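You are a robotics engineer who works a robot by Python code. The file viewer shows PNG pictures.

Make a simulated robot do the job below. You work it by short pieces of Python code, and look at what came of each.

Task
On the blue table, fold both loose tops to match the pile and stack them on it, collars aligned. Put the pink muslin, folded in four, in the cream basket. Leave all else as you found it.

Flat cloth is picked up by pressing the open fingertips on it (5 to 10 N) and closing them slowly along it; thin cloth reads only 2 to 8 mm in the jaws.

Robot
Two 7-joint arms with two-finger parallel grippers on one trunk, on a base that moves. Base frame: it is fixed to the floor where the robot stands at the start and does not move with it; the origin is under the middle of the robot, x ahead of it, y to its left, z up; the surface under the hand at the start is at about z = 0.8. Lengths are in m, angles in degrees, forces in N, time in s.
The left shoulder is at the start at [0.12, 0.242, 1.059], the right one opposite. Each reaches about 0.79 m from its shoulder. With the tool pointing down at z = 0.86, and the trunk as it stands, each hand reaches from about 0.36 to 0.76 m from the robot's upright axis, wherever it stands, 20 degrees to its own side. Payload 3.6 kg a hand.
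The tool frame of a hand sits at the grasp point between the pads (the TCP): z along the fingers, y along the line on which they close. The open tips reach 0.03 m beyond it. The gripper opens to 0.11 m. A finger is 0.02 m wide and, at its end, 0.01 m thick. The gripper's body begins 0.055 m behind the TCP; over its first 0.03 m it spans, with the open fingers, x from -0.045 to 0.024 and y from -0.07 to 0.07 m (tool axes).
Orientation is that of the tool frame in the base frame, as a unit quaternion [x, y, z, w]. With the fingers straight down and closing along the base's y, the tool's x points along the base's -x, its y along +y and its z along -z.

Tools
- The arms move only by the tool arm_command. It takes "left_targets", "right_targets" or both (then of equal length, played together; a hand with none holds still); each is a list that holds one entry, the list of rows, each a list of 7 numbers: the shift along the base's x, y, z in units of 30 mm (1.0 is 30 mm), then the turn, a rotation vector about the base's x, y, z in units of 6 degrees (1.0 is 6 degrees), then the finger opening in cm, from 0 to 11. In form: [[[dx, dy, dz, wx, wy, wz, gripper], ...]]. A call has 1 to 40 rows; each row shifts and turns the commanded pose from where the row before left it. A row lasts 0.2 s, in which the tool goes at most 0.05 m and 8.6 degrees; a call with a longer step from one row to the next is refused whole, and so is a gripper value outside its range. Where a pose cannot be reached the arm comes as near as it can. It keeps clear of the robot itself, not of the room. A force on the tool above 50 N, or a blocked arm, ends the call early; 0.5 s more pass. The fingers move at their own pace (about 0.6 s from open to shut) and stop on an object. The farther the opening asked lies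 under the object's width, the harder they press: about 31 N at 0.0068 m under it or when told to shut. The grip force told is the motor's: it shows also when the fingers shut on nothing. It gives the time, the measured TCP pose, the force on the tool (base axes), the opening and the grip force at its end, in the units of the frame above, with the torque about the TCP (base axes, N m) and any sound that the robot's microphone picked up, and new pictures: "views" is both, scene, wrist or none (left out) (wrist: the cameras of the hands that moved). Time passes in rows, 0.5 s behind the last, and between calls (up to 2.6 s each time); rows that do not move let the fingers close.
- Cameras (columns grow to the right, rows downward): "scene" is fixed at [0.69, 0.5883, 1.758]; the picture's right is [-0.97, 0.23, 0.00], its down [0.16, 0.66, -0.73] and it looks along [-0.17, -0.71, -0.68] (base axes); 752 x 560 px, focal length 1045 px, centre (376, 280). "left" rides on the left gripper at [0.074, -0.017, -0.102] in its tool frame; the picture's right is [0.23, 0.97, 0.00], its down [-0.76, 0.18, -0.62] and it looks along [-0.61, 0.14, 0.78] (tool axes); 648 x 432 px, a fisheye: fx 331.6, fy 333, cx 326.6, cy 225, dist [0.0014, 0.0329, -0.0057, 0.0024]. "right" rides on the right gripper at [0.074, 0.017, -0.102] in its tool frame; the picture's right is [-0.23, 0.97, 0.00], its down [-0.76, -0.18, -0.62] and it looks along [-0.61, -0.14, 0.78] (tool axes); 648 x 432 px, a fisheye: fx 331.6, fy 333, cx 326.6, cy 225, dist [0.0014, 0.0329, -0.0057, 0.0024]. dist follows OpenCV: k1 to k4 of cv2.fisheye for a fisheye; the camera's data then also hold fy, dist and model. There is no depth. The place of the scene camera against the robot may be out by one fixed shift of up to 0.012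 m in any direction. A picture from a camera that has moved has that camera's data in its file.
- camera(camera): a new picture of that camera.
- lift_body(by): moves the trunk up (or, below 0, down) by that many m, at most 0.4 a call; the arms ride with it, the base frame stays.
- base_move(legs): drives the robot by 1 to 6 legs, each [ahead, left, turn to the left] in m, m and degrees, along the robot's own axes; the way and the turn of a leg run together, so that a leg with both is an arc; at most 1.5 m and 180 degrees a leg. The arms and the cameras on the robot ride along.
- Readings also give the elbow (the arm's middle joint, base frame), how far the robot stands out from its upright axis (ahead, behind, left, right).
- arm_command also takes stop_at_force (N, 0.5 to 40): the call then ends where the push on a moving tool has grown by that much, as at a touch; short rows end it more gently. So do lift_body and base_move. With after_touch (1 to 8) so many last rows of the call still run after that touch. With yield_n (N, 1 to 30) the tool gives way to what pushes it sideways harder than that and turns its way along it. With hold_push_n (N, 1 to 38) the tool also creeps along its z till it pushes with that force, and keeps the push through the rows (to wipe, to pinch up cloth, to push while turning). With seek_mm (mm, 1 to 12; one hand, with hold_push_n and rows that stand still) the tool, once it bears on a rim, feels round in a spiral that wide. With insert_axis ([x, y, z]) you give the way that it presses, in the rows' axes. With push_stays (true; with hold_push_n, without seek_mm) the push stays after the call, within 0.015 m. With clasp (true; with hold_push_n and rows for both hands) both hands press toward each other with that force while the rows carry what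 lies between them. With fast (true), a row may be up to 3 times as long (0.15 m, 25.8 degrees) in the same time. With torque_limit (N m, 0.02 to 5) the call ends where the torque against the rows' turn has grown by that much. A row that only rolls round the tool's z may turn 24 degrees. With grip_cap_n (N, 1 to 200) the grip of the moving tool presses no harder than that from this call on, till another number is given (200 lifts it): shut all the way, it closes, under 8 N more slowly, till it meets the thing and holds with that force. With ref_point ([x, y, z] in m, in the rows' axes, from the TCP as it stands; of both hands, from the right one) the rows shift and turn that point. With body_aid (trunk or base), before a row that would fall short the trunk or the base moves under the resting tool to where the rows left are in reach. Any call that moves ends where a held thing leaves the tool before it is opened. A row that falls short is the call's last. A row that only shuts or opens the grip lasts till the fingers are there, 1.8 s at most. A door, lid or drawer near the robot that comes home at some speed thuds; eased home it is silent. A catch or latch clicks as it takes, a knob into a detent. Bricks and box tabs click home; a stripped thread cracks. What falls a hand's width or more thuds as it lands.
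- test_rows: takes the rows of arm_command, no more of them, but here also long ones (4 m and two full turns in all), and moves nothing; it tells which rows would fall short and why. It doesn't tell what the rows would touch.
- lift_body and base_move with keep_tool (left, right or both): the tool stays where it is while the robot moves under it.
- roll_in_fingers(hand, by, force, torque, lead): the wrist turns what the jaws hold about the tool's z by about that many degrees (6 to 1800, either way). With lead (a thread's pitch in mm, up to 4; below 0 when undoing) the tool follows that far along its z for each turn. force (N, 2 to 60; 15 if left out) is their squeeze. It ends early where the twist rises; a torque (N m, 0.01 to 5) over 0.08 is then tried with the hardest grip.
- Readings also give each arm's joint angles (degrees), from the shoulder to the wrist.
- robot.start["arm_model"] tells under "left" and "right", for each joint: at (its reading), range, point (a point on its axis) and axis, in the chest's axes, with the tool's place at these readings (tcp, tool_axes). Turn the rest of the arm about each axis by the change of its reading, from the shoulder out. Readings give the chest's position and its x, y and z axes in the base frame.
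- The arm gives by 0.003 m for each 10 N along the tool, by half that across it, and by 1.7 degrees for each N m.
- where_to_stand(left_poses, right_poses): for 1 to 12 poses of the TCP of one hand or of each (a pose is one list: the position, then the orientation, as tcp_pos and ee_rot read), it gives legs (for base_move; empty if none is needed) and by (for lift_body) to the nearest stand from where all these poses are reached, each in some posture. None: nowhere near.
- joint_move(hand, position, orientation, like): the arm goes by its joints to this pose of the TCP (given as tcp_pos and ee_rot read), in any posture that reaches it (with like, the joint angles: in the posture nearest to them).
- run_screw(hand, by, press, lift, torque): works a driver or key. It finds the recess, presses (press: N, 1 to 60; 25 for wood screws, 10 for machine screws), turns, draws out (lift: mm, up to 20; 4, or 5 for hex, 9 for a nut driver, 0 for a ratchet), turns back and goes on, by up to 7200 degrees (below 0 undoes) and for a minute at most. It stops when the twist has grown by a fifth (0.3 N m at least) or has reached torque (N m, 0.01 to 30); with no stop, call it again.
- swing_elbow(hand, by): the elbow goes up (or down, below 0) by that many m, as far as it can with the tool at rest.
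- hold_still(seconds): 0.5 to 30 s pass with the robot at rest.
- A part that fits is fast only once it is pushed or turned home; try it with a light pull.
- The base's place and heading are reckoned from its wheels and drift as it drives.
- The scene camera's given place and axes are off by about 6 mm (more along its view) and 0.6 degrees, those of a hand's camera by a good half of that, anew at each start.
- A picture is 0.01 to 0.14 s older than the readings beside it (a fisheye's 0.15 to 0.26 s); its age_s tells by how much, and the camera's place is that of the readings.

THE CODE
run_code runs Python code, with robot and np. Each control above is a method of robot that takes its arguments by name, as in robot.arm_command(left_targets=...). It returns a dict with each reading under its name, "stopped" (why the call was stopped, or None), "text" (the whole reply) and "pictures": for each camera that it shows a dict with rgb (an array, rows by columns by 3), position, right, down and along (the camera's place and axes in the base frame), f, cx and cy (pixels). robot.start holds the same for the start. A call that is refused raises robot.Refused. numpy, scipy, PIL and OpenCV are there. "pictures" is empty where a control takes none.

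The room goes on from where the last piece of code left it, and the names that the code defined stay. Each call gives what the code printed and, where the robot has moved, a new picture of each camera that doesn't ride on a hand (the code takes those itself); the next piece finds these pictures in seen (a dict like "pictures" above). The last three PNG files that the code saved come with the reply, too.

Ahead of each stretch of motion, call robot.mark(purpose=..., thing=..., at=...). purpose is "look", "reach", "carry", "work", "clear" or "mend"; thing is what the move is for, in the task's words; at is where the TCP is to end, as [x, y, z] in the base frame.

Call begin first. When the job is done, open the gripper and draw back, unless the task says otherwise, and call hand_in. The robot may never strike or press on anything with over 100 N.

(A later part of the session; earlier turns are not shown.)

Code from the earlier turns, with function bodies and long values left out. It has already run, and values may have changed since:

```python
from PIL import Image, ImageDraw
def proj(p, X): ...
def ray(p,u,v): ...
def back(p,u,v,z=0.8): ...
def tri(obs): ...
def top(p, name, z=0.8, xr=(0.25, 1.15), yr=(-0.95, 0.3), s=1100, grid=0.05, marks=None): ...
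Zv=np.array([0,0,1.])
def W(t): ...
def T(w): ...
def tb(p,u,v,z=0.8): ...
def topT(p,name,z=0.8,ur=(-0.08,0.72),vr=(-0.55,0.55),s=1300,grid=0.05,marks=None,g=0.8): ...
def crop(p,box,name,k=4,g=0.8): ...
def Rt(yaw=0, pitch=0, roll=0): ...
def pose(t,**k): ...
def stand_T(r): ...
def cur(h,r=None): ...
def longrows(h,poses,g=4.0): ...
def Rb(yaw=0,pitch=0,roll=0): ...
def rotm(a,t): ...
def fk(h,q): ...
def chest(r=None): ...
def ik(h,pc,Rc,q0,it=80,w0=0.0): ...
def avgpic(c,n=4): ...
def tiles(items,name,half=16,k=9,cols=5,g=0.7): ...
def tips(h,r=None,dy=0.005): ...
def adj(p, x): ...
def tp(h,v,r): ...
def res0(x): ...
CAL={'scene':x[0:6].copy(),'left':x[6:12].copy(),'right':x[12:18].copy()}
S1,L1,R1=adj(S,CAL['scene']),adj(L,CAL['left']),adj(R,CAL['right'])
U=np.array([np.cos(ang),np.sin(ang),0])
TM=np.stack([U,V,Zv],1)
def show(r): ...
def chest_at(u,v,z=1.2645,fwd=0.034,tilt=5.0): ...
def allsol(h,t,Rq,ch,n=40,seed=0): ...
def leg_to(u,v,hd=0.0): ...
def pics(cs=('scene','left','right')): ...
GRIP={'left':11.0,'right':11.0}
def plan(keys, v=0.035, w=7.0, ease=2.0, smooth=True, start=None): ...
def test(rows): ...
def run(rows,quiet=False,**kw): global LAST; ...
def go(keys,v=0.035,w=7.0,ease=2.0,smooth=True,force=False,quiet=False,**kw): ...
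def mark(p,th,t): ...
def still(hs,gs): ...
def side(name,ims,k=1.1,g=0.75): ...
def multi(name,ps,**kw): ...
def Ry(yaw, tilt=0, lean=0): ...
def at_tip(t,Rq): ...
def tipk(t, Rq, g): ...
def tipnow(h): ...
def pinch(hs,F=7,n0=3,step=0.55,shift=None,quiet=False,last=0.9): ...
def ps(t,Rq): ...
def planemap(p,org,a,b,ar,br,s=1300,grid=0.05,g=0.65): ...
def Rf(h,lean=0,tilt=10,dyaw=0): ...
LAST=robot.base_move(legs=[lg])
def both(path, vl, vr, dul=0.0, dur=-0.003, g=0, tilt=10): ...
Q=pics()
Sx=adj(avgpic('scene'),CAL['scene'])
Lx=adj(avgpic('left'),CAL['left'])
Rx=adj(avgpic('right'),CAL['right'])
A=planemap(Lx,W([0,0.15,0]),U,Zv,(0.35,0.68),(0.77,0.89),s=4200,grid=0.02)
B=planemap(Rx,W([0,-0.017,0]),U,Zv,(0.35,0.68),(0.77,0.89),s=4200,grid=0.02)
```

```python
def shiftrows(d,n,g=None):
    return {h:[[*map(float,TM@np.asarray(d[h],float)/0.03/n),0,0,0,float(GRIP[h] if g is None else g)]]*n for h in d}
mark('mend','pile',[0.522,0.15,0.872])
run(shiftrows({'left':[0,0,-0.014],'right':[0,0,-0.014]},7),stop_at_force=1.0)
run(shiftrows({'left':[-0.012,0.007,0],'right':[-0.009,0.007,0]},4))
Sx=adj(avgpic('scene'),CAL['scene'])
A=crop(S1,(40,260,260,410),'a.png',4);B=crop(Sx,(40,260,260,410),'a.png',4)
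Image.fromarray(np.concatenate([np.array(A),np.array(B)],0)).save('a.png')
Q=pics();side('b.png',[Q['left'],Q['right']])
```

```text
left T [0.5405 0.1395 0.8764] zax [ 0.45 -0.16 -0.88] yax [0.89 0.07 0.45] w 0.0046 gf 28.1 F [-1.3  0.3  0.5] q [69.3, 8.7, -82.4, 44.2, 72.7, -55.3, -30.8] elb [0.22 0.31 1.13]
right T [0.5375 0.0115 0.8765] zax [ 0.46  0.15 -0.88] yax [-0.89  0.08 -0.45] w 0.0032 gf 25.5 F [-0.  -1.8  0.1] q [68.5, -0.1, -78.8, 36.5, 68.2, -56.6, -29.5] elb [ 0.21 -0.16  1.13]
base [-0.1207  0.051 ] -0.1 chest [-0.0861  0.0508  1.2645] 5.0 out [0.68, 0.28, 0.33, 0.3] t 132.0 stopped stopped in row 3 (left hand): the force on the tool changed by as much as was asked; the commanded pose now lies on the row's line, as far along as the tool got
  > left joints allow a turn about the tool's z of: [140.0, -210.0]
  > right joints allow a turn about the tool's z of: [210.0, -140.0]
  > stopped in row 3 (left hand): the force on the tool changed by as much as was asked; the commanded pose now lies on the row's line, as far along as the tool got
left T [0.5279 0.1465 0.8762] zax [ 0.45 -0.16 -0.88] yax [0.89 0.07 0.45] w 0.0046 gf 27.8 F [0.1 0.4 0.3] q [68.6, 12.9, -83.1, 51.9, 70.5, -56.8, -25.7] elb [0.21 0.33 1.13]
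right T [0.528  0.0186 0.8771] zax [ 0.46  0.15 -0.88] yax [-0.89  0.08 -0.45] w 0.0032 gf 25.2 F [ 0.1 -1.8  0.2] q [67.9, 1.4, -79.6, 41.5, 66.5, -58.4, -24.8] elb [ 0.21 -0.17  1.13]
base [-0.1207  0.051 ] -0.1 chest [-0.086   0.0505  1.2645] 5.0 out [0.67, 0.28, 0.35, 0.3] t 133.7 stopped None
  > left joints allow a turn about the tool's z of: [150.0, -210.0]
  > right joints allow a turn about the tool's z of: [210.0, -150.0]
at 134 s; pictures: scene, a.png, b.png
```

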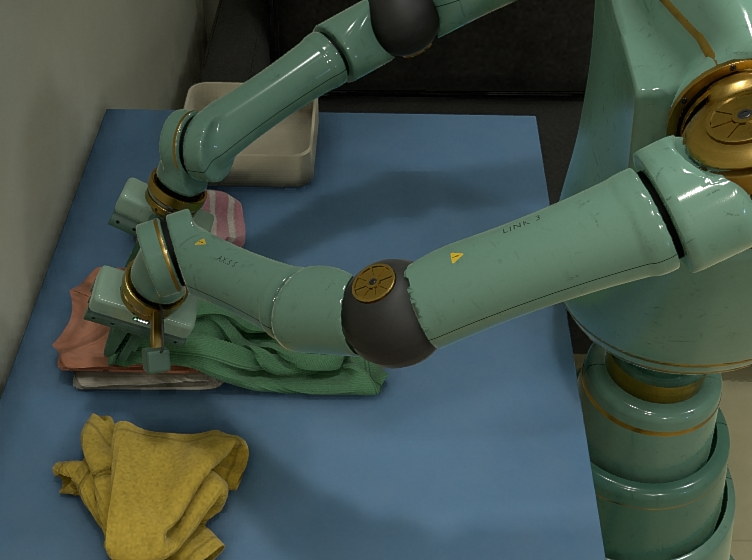

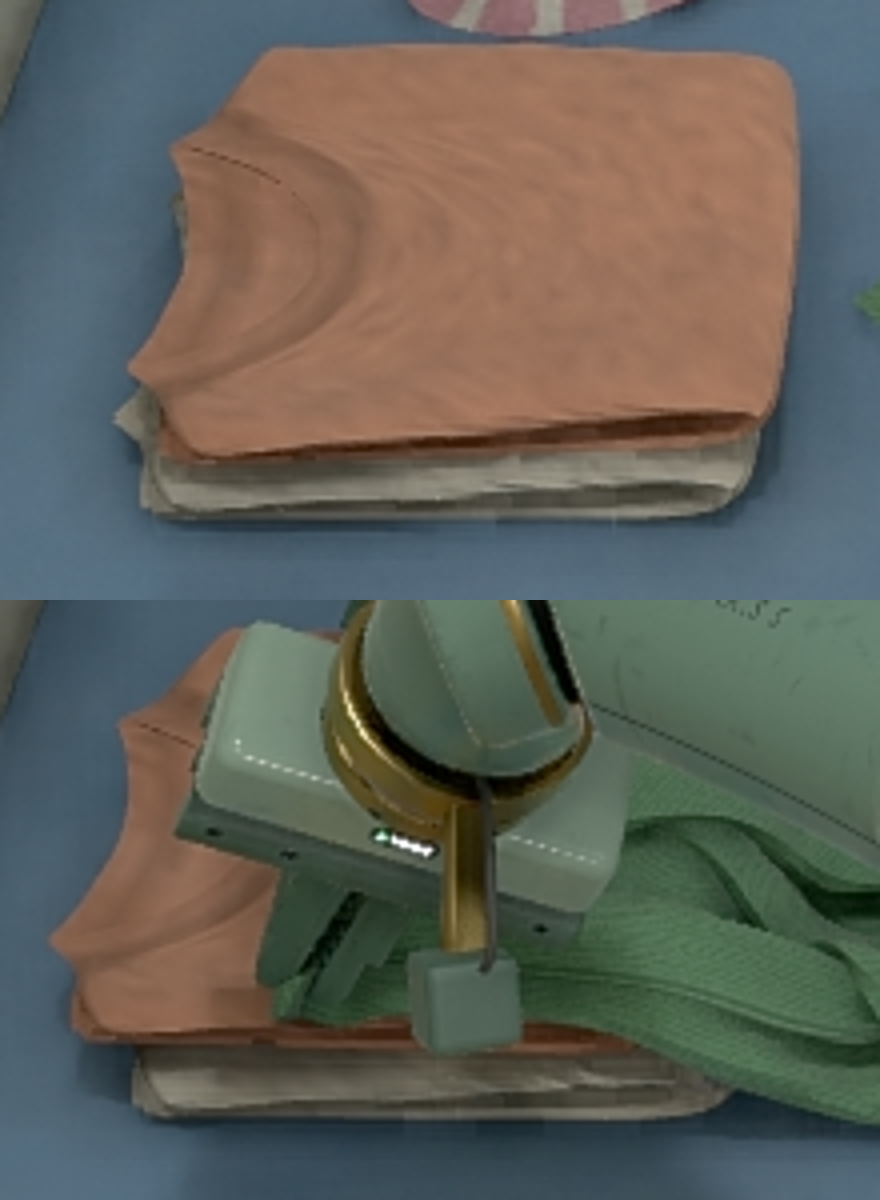

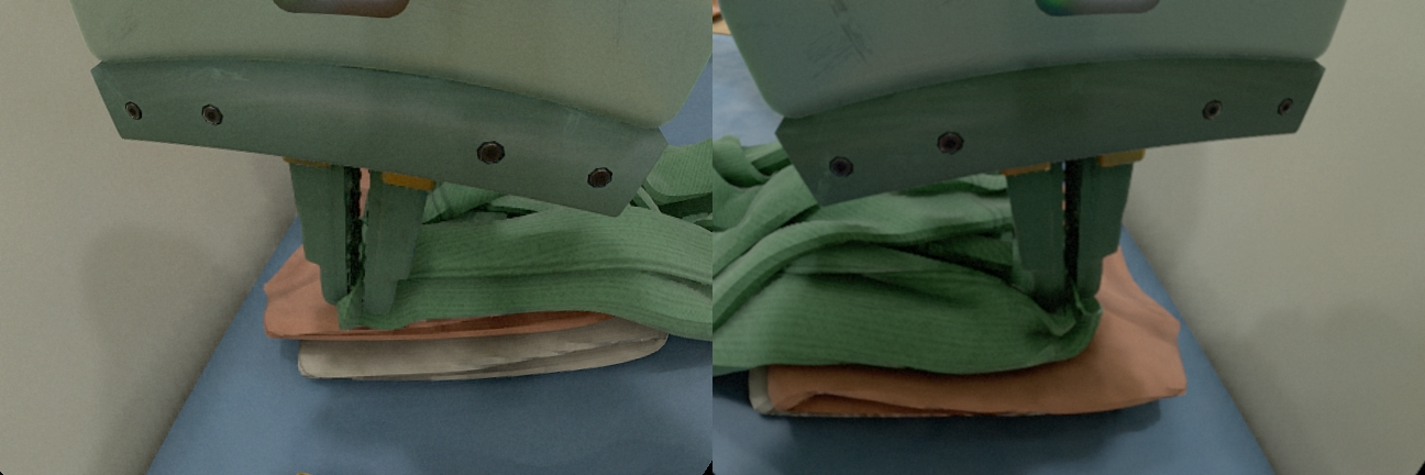

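```python
rows=shiftrows({'left':[-0.017,0.010,0],'right':[-0.013,0.010,0]},5)
for h in rows: rows[h]=[[0,0,0,0,0,0,0.]]*5+rows[h]
run(rows,hold_push_n=2)
Sx=adj(avgpic('scene'),CAL['scene'])
A=crop(S1,(40,260,260,410),'a.png',4);B=crop(Sx,(40,260,260,410),'a.png',4)
Image.fromarray(np.concatenate([np.array(A),np.array(B)],0)).save('a.png')
Q=pics();side('b.png',[Q['left'],Q['right']])
```

```text
left T [0.5141 0.1548 0.8731] zax [ 0.45 -0.16 -0.88] yax [0.89 0.08 0.45] w 0.0046 gf 27.7 F [ 1.8 -1.5  5.7] q [67.6, 16.6, -83.4, 58.2, 68.9, -57.6, -22.4] elb [0.21 0.35 1.12]
right T [0.5169 0.0295 0.8737] zax [ 0.46  0.15 -0.88] yax [-0.89  0.08 -0.45] w 0.0032 gf 25.2 F [ 1.5 -2.7  3.3] q [67.1, 1.5, -80.4, 44.5, 64.4, -59.5, -20.8] elb [ 0.21 -0.17  1.12]
base [-0.1206  0.051 ] -0.1 chest [-0.0866  0.0503  1.2646] 5.0 out [0.66, 0.28, 0.37, 0.3] t 136.3 stopped None
  > left joints allow a turn about the tool's z of: [150.0, -240.0]
  > right joints allow a turn about the tool's z of: [220.0, -150.0]
at 137 s; pictures: scene, a.png, b.png
```

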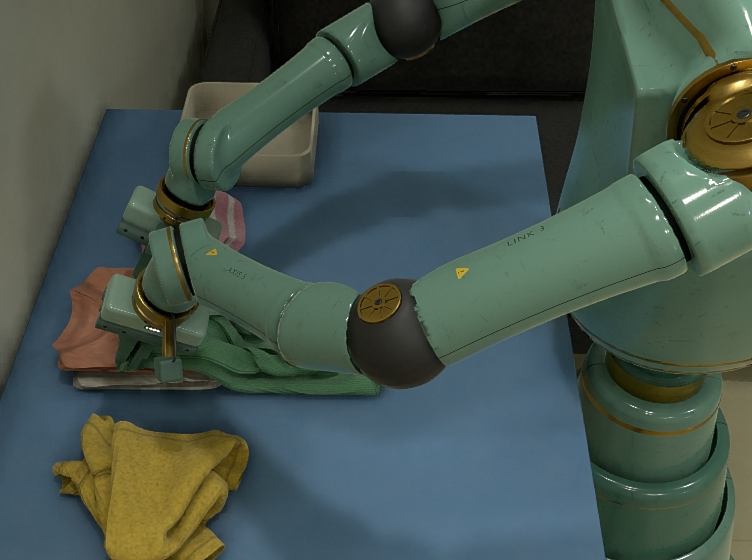

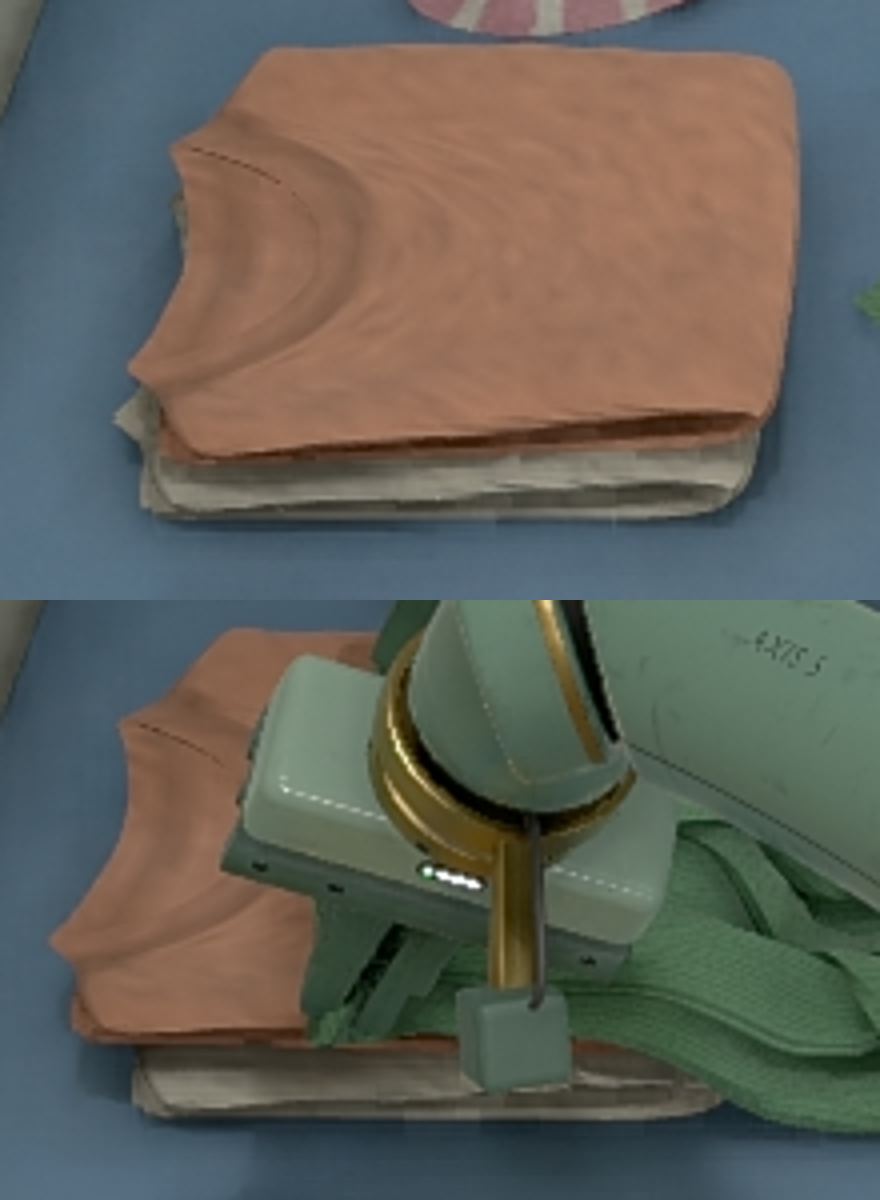

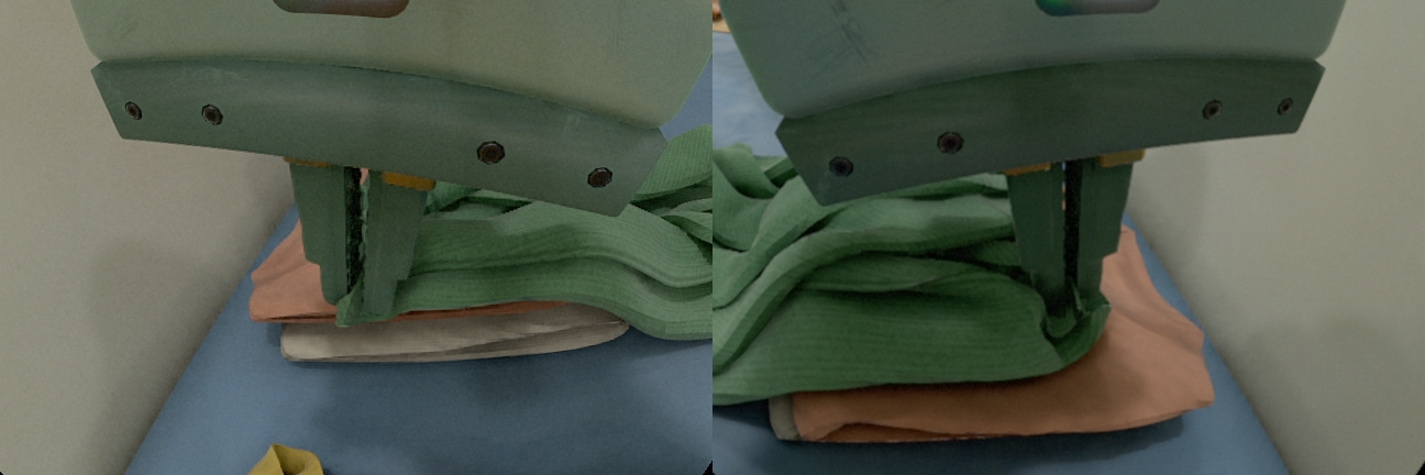

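```python
mark('mend','green top',[0.55,0.125,0.878])
go(both([(0.532,0.020,0.868,27),(0.545,0.006,0.888,27),(0.558,0.002,0.875,28),(0.564,0.002,0.856,29)],0.118,0.001),v=0.012,quiet=True)
mark('clear','green top',[0.55,0.14,0.92])
k={'left':[tipk([0.570,0.120,0.861],Rf('left',29),2.0),tipk([0.572,0.128,0.89],Rf('left',33),2.2)],'right':[tipk([0.567,0.003,0.861],Rf('right',29),2.0),tipk([0.569,-0.005,0.89],Rf('right',33),2.2)]}
go(k,v=[0.004,0.015],ease=0.5,quiet=True)
mark('mend','pile',[0.50,0.16,0.853])
go({'left':[tipk([0.50,0.172,0.88],Rf('left',10,2),0)],'right':[tipk([0.497,-0.06,0.88],Rf('right',10,2),0)]},v=0.025)
Q=pics();side('a.png',[Q['left'],Q['right']])
kw=dict(z=0.828,ur=(0.36,0.68),vr=(-0.1,0.2),s=2300,grid=0.02)
multi('b.png',[Q['left'],Q['right']],**kw)
```

```text
test 10 rows (x1): every row is in reach
test 5 rows (x1): every row is in reach
test 6 rows (x1): every row is in reach
left T [0.4942 0.1738 0.9107] zax [ 0.17 -0.04 -0.98] yax [0.98 0.01 0.17] w 0.0 gf 21.8 F [-0.4  0.1 -0.1] q [73.9, 13.8, -81.4, 52.9, 91.1, -84.4, -25.0] elb [0.22 0.34 1.15]
right T [ 0.4917 -0.0607  0.9103] zax [ 0.17  0.03 -0.98] yax [-0.99  0.   -0.17] w 0.0 gf 24.4 F [ 0.3 -0.4  0.1] q [72.2, 11.6, -77.4, 51.9, 88.3, -87.3, -24.2] elb [ 0.22 -0.23  1.15]
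base [-0.1207  0.051 ] -0.1 chest [-0.086   0.0509  1.2643] 5.0 out [0.66, 0.28, 0.36, 0.35] t 142.2 stopped None
  > left joints allow a turn about the tool's z of: [140.0, -190.0]
  > right joints allow a turn about the tool's z of: [190.0, -140.0]
at 142 s; pictures: scene, a.png, b.png
```

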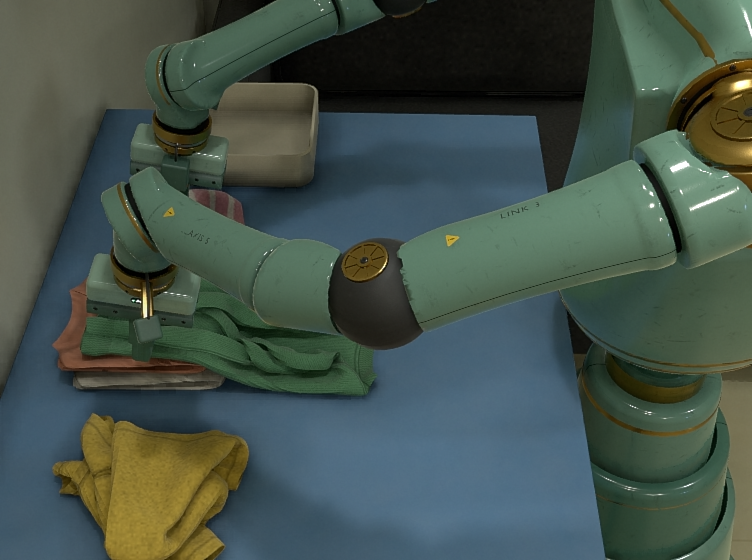

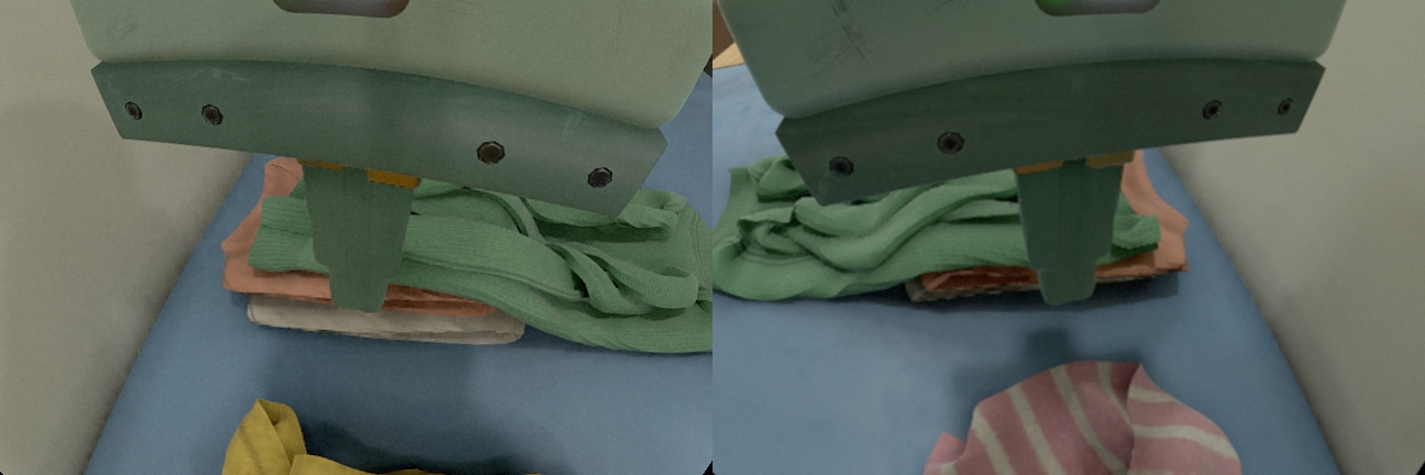

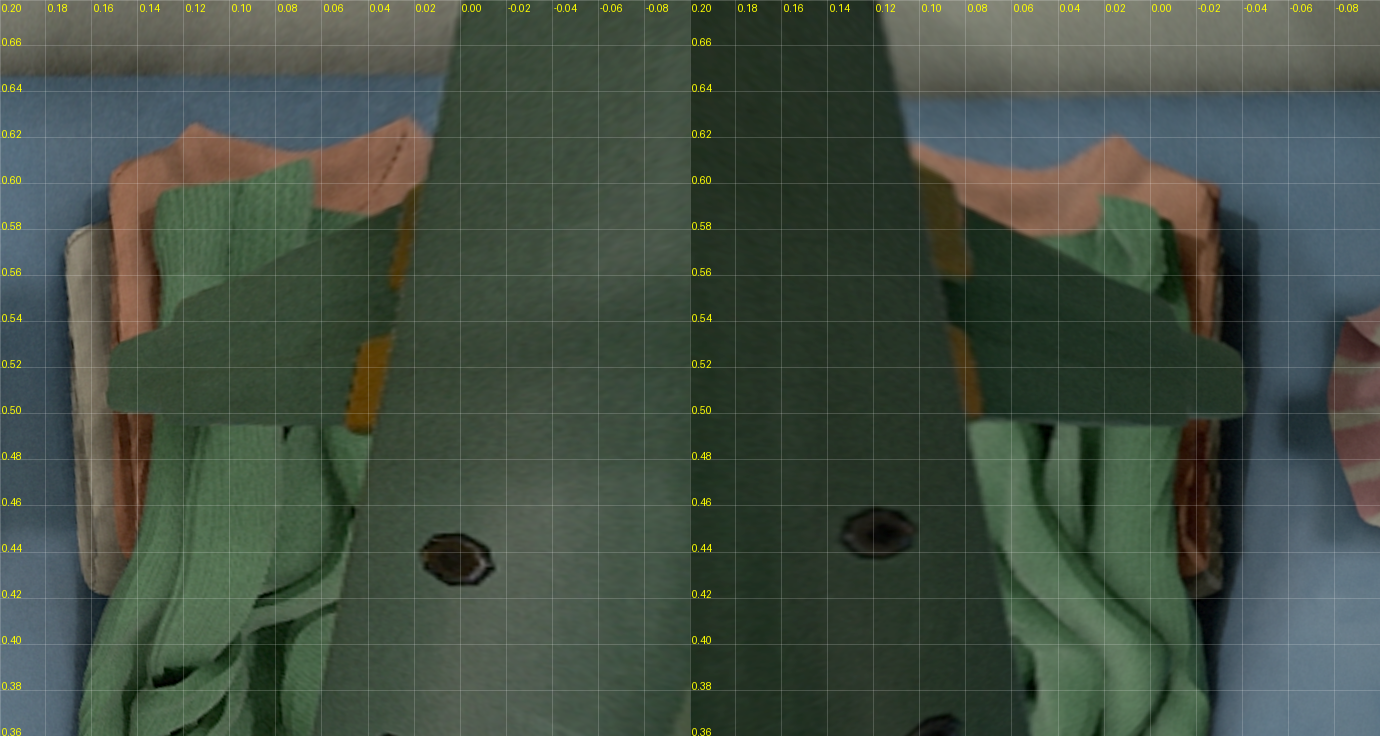

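```python
go({'left':[tipk([0.508,0.164,0.826],Rf('left',14,2),0)],'right':[tipk([0.505,-0.040,0.825],Rf('right',14,2),0)]},v=0.015,quiet=True)
print(LAST['left_force'],LAST['right_force'])
rows=shiftrows({'left':[-0.018,0.007,0],'right':[-0.016,0.007,0]},5)
for h in rows: rows[h]=[[0,0,0,0,0,0,0.]]*6+rows[h]
mid=(cur('left')[0]-cur('right')[0])/2
run(rows,hold_push_n=3,clasp=True,ref_point=list(map(float,mid)))
Sx=adj(avgpic('scene'),CAL['scene'])
A=crop(S1,(40,260,260,410),'a.png',4);B=crop(Sx,(40,260,260,410),'a.png',4)
Image.fromarray(np.concatenate([np.array(A),np.array(B)],0)).save('a.png')
Q=pics();side('b.png',[Q['left'],Q['right']])
```

```text
test 6 rows (x1): every row is in reach
[-0.2, 0.2, 0.0] [-0.1, -0.8, 0.1]
left T [0.483  0.1658 0.8544] zax [ 0.24 -0.03 -0.97] yax [0.97 0.01 0.24] w 0.0 gf 21.7 F [-0.4  0.7  0. ] q [68.1, 12.9, -83.4, 53.0, 80.3, -74.2, -24.5] elb [0.21 0.33 1.12]
right T [ 0.4821 -0.0284  0.8534] zax [ 0.24  0.03 -0.97] yax [-0.97  0.01 -0.24] w 0.0 gf 24.6 F [ 0.2 -1.9  0. ] q [66.8, 6.7, -79.9, 47.9, 77.2, -76.1, -23.5] elb [ 0.21 -0.2   1.12]
base [-0.1207  0.051 ] -0.1 chest [-0.0861  0.0506  1.2643] 5.0 out [0.64, 0.28, 0.35, 0.32] t 146.4 stopped None
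  > left joints allow a turn about the tool's z of: [140.0, -200.0]
  > right joints allow a turn about the tool's z of: [200.0, -150.0]
at 146 s; pictures: scene, a.png, b.png
```

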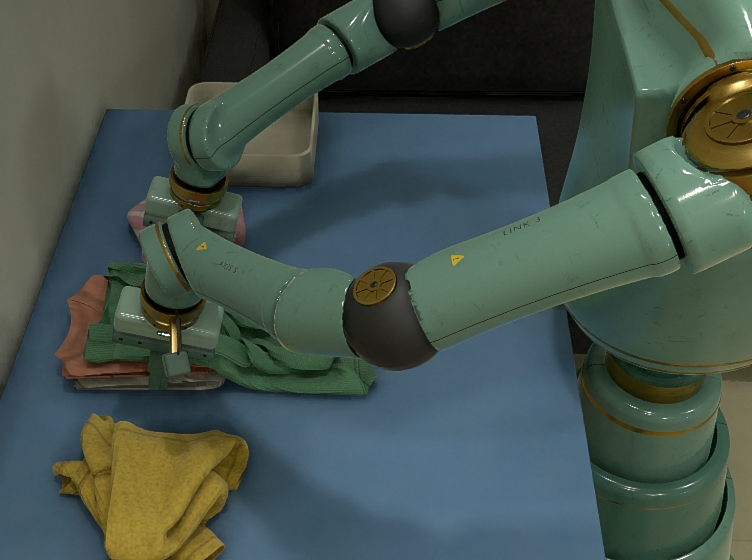

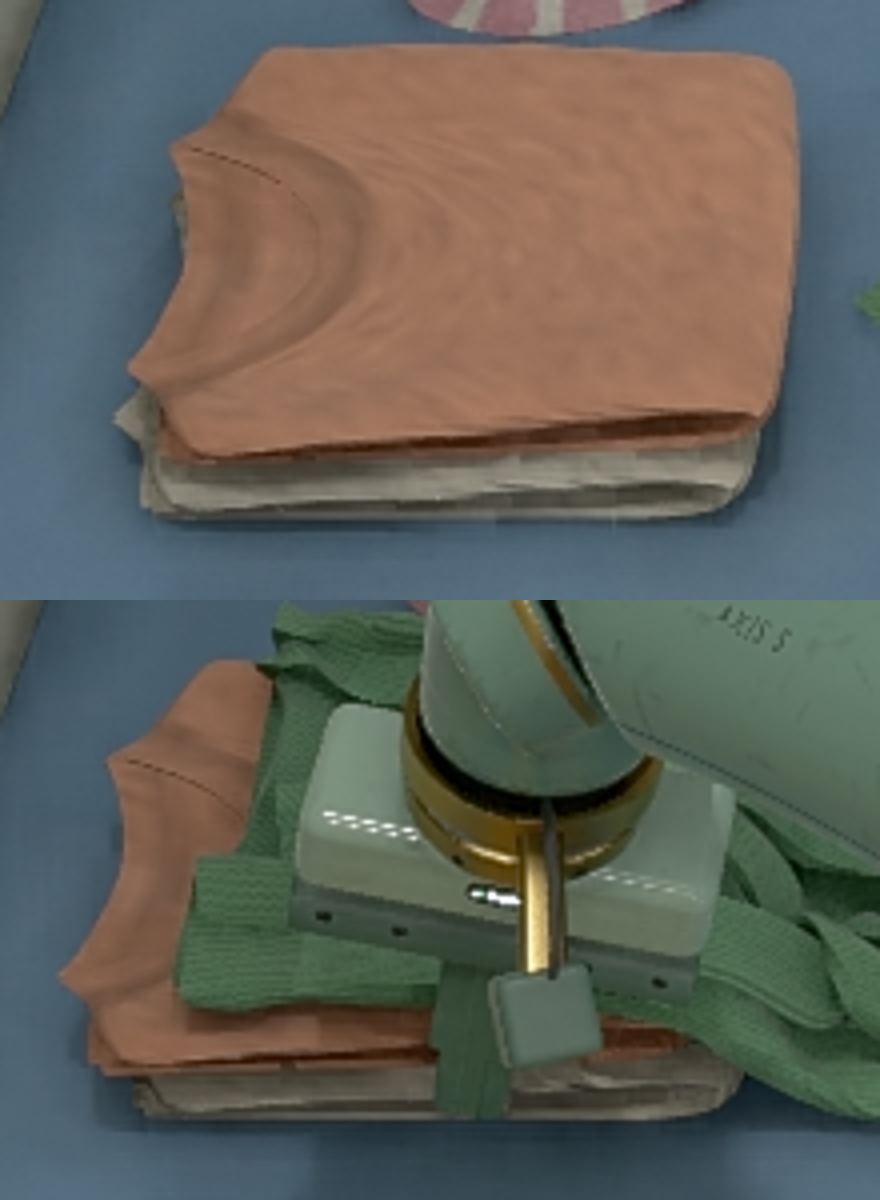

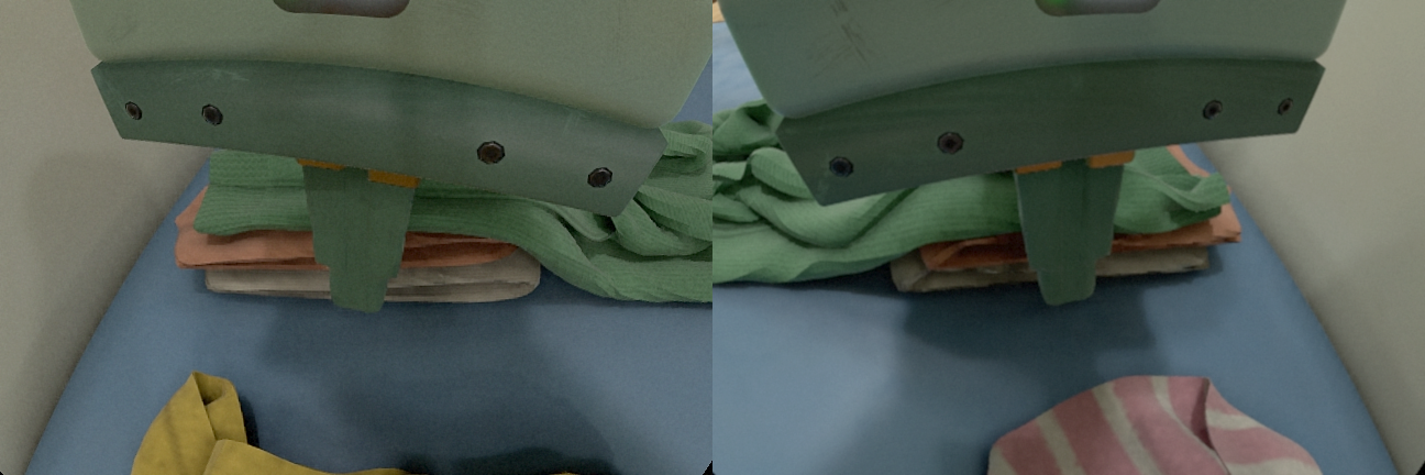

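```python
mid=(cur('left')[0]-cur('right')[0])/2
run(still(['left','right'],[0]*8),hold_push_n=4,clasp=True,ref_point=list(map(float,mid)))
FL=(np.array(LAST['left_force'])@TM)[1];FR=(np.array(LAST['right_force'])@TM)[1]
if FL>2.3 and FR<-2.5:
    run(shiftrows({'left':[-0.016,0,0],'right':[-0.016,0,0]},5),hold_push_n=4,clasp=True,ref_point=list(map(float,mid)))
Sx=adj(avgpic('scene'),CAL['scene'])
A=crop(S1,(40,250,260,410),'a.png',4);B=crop(Sx,(40,250,260,410),'a.png',4)
Image.fromarray(np.concatenate([np.array(A),np.array(B)],0)).save('a.png')
Q=pics();side('b.png',[Q['left'],Q['right']])
```

```text
left T [0.4829 0.1631 0.8548] zax [ 0.24 -0.03 -0.97] yax [0.97 0.01 0.24] w 0.0 gf 21.9 F [-0.1  1.8 -0.9] q [68.1, 12.6, -83.4, 52.8, 80.3, -74.4, -24.3] elb [0.21 0.33 1.12]
right T [ 0.4823 -0.0254  0.8538] zax [ 0.24  0.03 -0.97] yax [-0.97  0.01 -0.24] w 0.0 gf 24.0 F [ 0.1 -3.   0.1] q [66.9, 6.1, -79.8, 47.3, 77.2, -76.2, -23.6] elb [ 0.21 -0.2   1.12]
base [-0.1207  0.051 ] -0.1 chest [-0.086   0.0506  1.2643] 5.0 out [0.64, 0.28, 0.35, 0.32] t 148.3 stopped None
  > left joints allow a turn about the tool's z of: [140.0, -200.0]
  > right joints allow a turn about the tool's z of: [200.0, -150.0]
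at 148 s; pictures: scene, a.png, b.png
```

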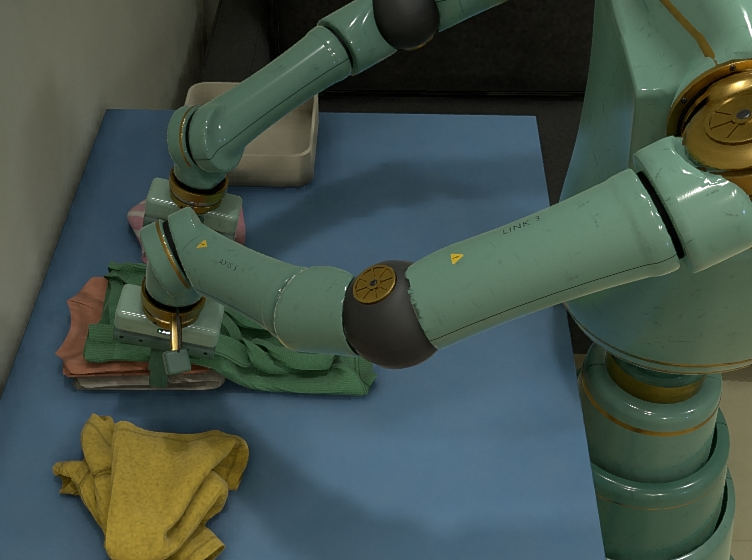

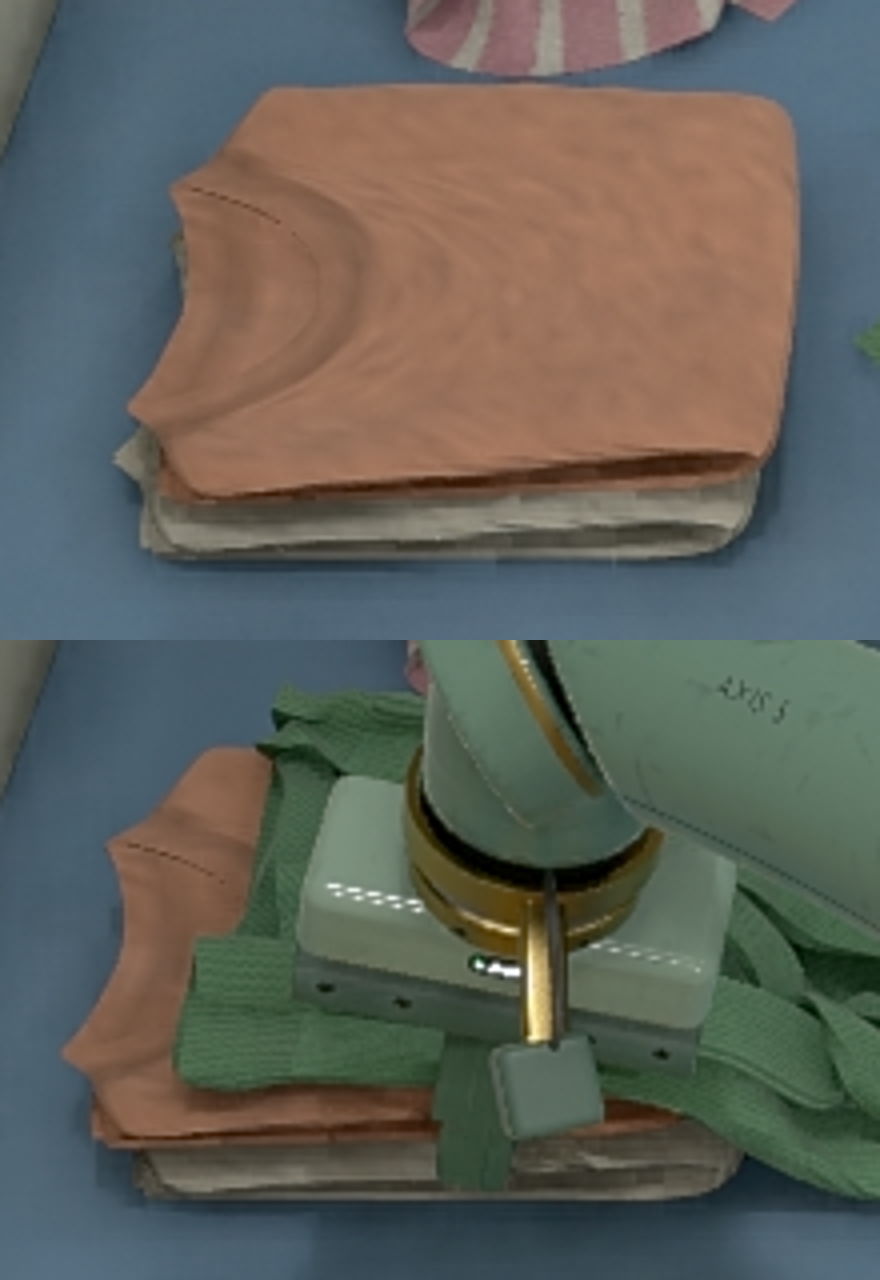

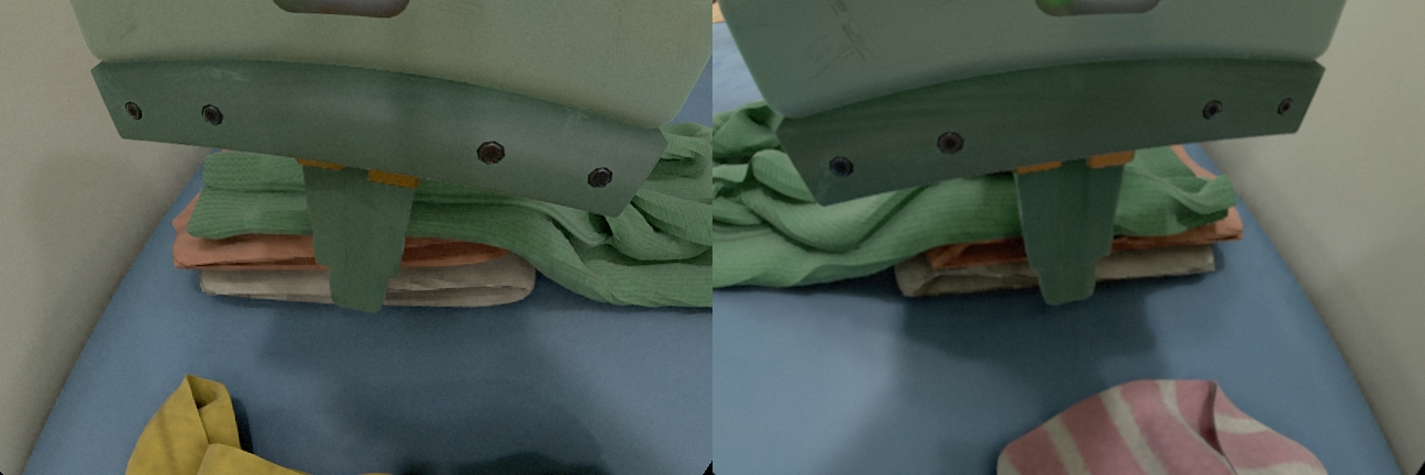

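```python
run(shiftrows({'left':[-0.0165,-0.002,0],'right':[-0.0165,-0.002,0]},5),hold_push_n=4,clasp=True,ref_point=list(map(float,mid)))
Sx=adj(avgpic('scene'),CAL['scene'])
A=crop(S1,(40,250,260,410),'a.png',4);B=crop(Sx,(40,250,260,410),'a.png',4)
Image.fromarray(np.concatenate([np.array(A),np.array(B)],0)).save('a.png')
Q=pics();side('b.png',[Q['left'],Q['right']])
```

```text
left T [0.4668 0.1596 0.8544] zax [ 0.25 -0.03 -0.97] yax [0.97 0.   0.25] w 0.0 gf 22.0 F [0.1 1.5 0.4] q [67.4, 15.1, -84.3, 59.5, 78.9, -75.9, -19.1] elb [0.21 0.35 1.12]
right T [ 0.4647 -0.0255  0.8541] zax [ 0.24  0.03 -0.97] yax [-0.97  0.01 -0.24] w 0.0 gf 24.6 F [ 0.1 -1.7  0.1] q [65.8, 9.8, -80.6, 55.8, 76.2, -78.5, -17.8] elb [ 0.21 -0.22  1.12]
base [-0.1207  0.051 ] -0.1 chest [-0.0861  0.0507  1.2643] 5.0 out [0.63, 0.28, 0.36, 0.34] t 149.7 stopped None
  > left joints allow a turn about the tool's z of: [150.0, -190.0]
  > right joints allow a turn about the tool's z of: [220.0, -150.0]
at 150 s; pictures: scene, a.png, b.png
```

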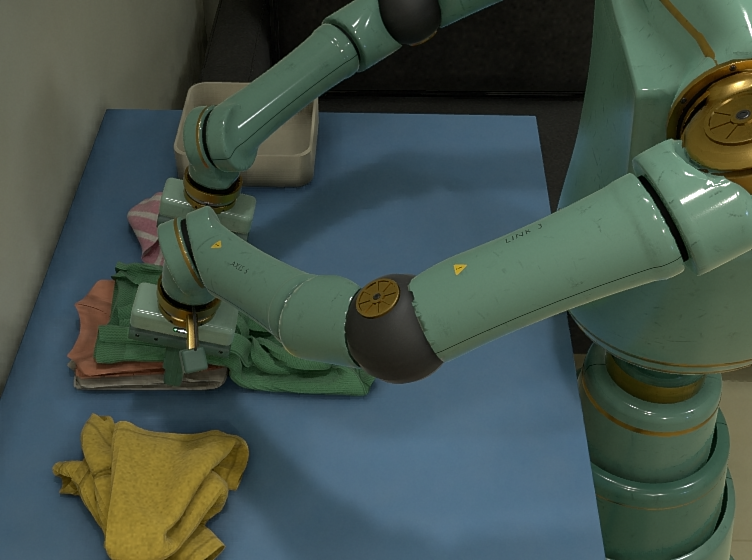

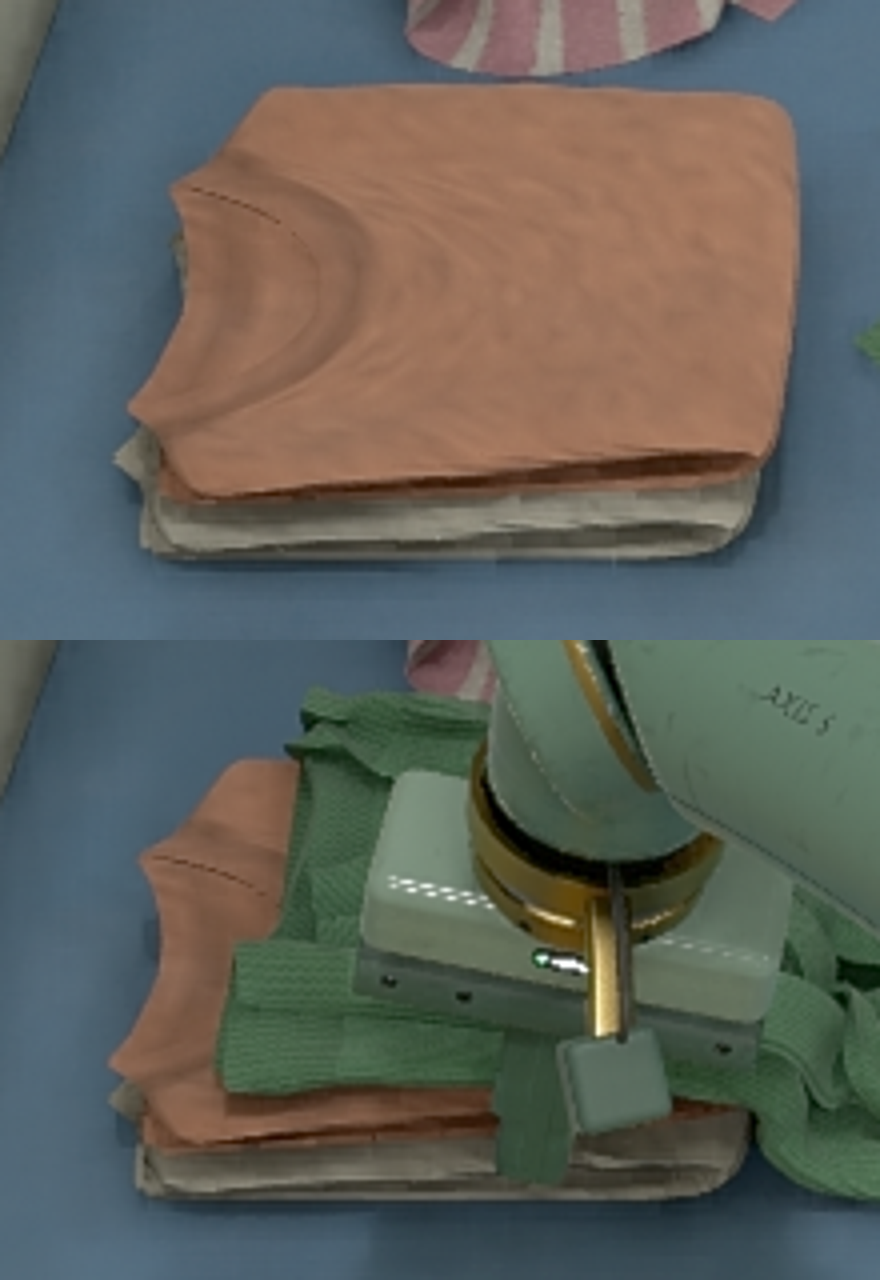

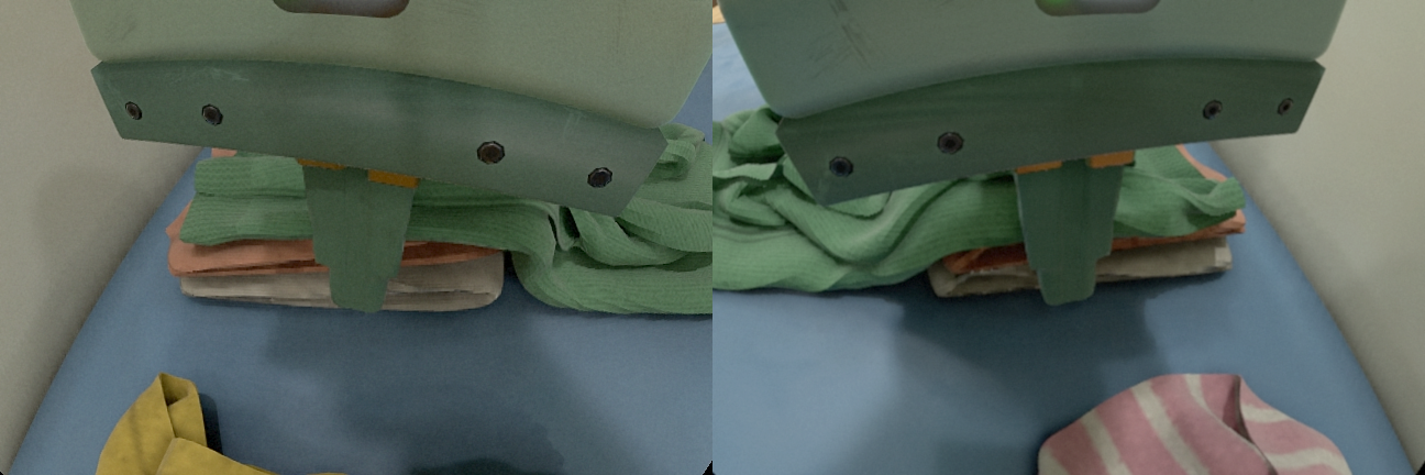

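```python
mark('clear','pile',[0.46,0.18,0.91])
tl,tr=tipnow('left'),tipnow('right')
k={'left':[tipk(tl+[0,0.012,0.002],Rf('left',14,2),0),tipk(tl+[-0.01,0.018,0.05],Rf('left',12,4),0)],'right':[tipk(tr+[0,-0.014,0.002],Rf('right',14,2),0),tipk(tr+[-0.01,-0.02,0.05],Rf('right',12,4),0)]}
go(k,v=[0.008,0.025],ease=0.6,quiet=True)
mark('reach','green top',[0.275,0.13,0.83])
go({'left':[tipk([0.38,0.17,0.90],Rf('left',8,8),2.5),tipk([0.28,0.14,0.885],Rf('left',4,10),3.4)],'right':[tipk([0.38,-0.04,0.90],Rf('right',8,8),2.5),tipk([0.277,-0.005,0.885],Rf('right',4,10),3.4)]},v=0.035)
Q=pics();side('a.png',[Q['left'],Q['right']])
kw=dict(z=0.808,ur=(0.18,0.5),vr=(-0.08,0.22),s=2300,grid=0.02)
multi('b.png',[Q['left'],Q['right']],**kw)
crop(Q['scene'],(40,230,440,430),'c.png',3)
```

```text
test 5 rows (x1): every row is in reach
test 8 rows (x1): every row is in reach
left T [0.2772 0.145  0.915 ] zax [ 0.07 -0.18 -0.98] yax [1.   0.01 0.06] w 0.0331 gf 0.2 F [-0.1  0.4 -0.3] q [66.2, 35.7, -86.6, 111.8, 88.5, -89.9, 13.5] elb [0.17 0.45 1.13]
right T [ 0.2751 -0.01    0.9147] zax [ 0.07  0.17 -0.98] yax [-1.    0.01 -0.07] w 0.0331 gf 0.2 F [-0.2 -0.1  0.7] q [63.2, 29.5, -83.3, 109.4, 87.9, -95.2, 17.4] elb [ 0.18 -0.32  1.11]
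base [-0.1207  0.051 ] -0.1 chest [-0.0862  0.0508  1.2643] 5.0 out [0.45, 0.28, 0.46, 0.43] t 153.3 stopped None
  > left joints allow a turn about the tool's z of: [180.0, -150.0]
  > right joints allow a turn about the tool's z of: [150.0, -190.0]
at 153 s; pictures: scene, a.png, b.png, c.png
```

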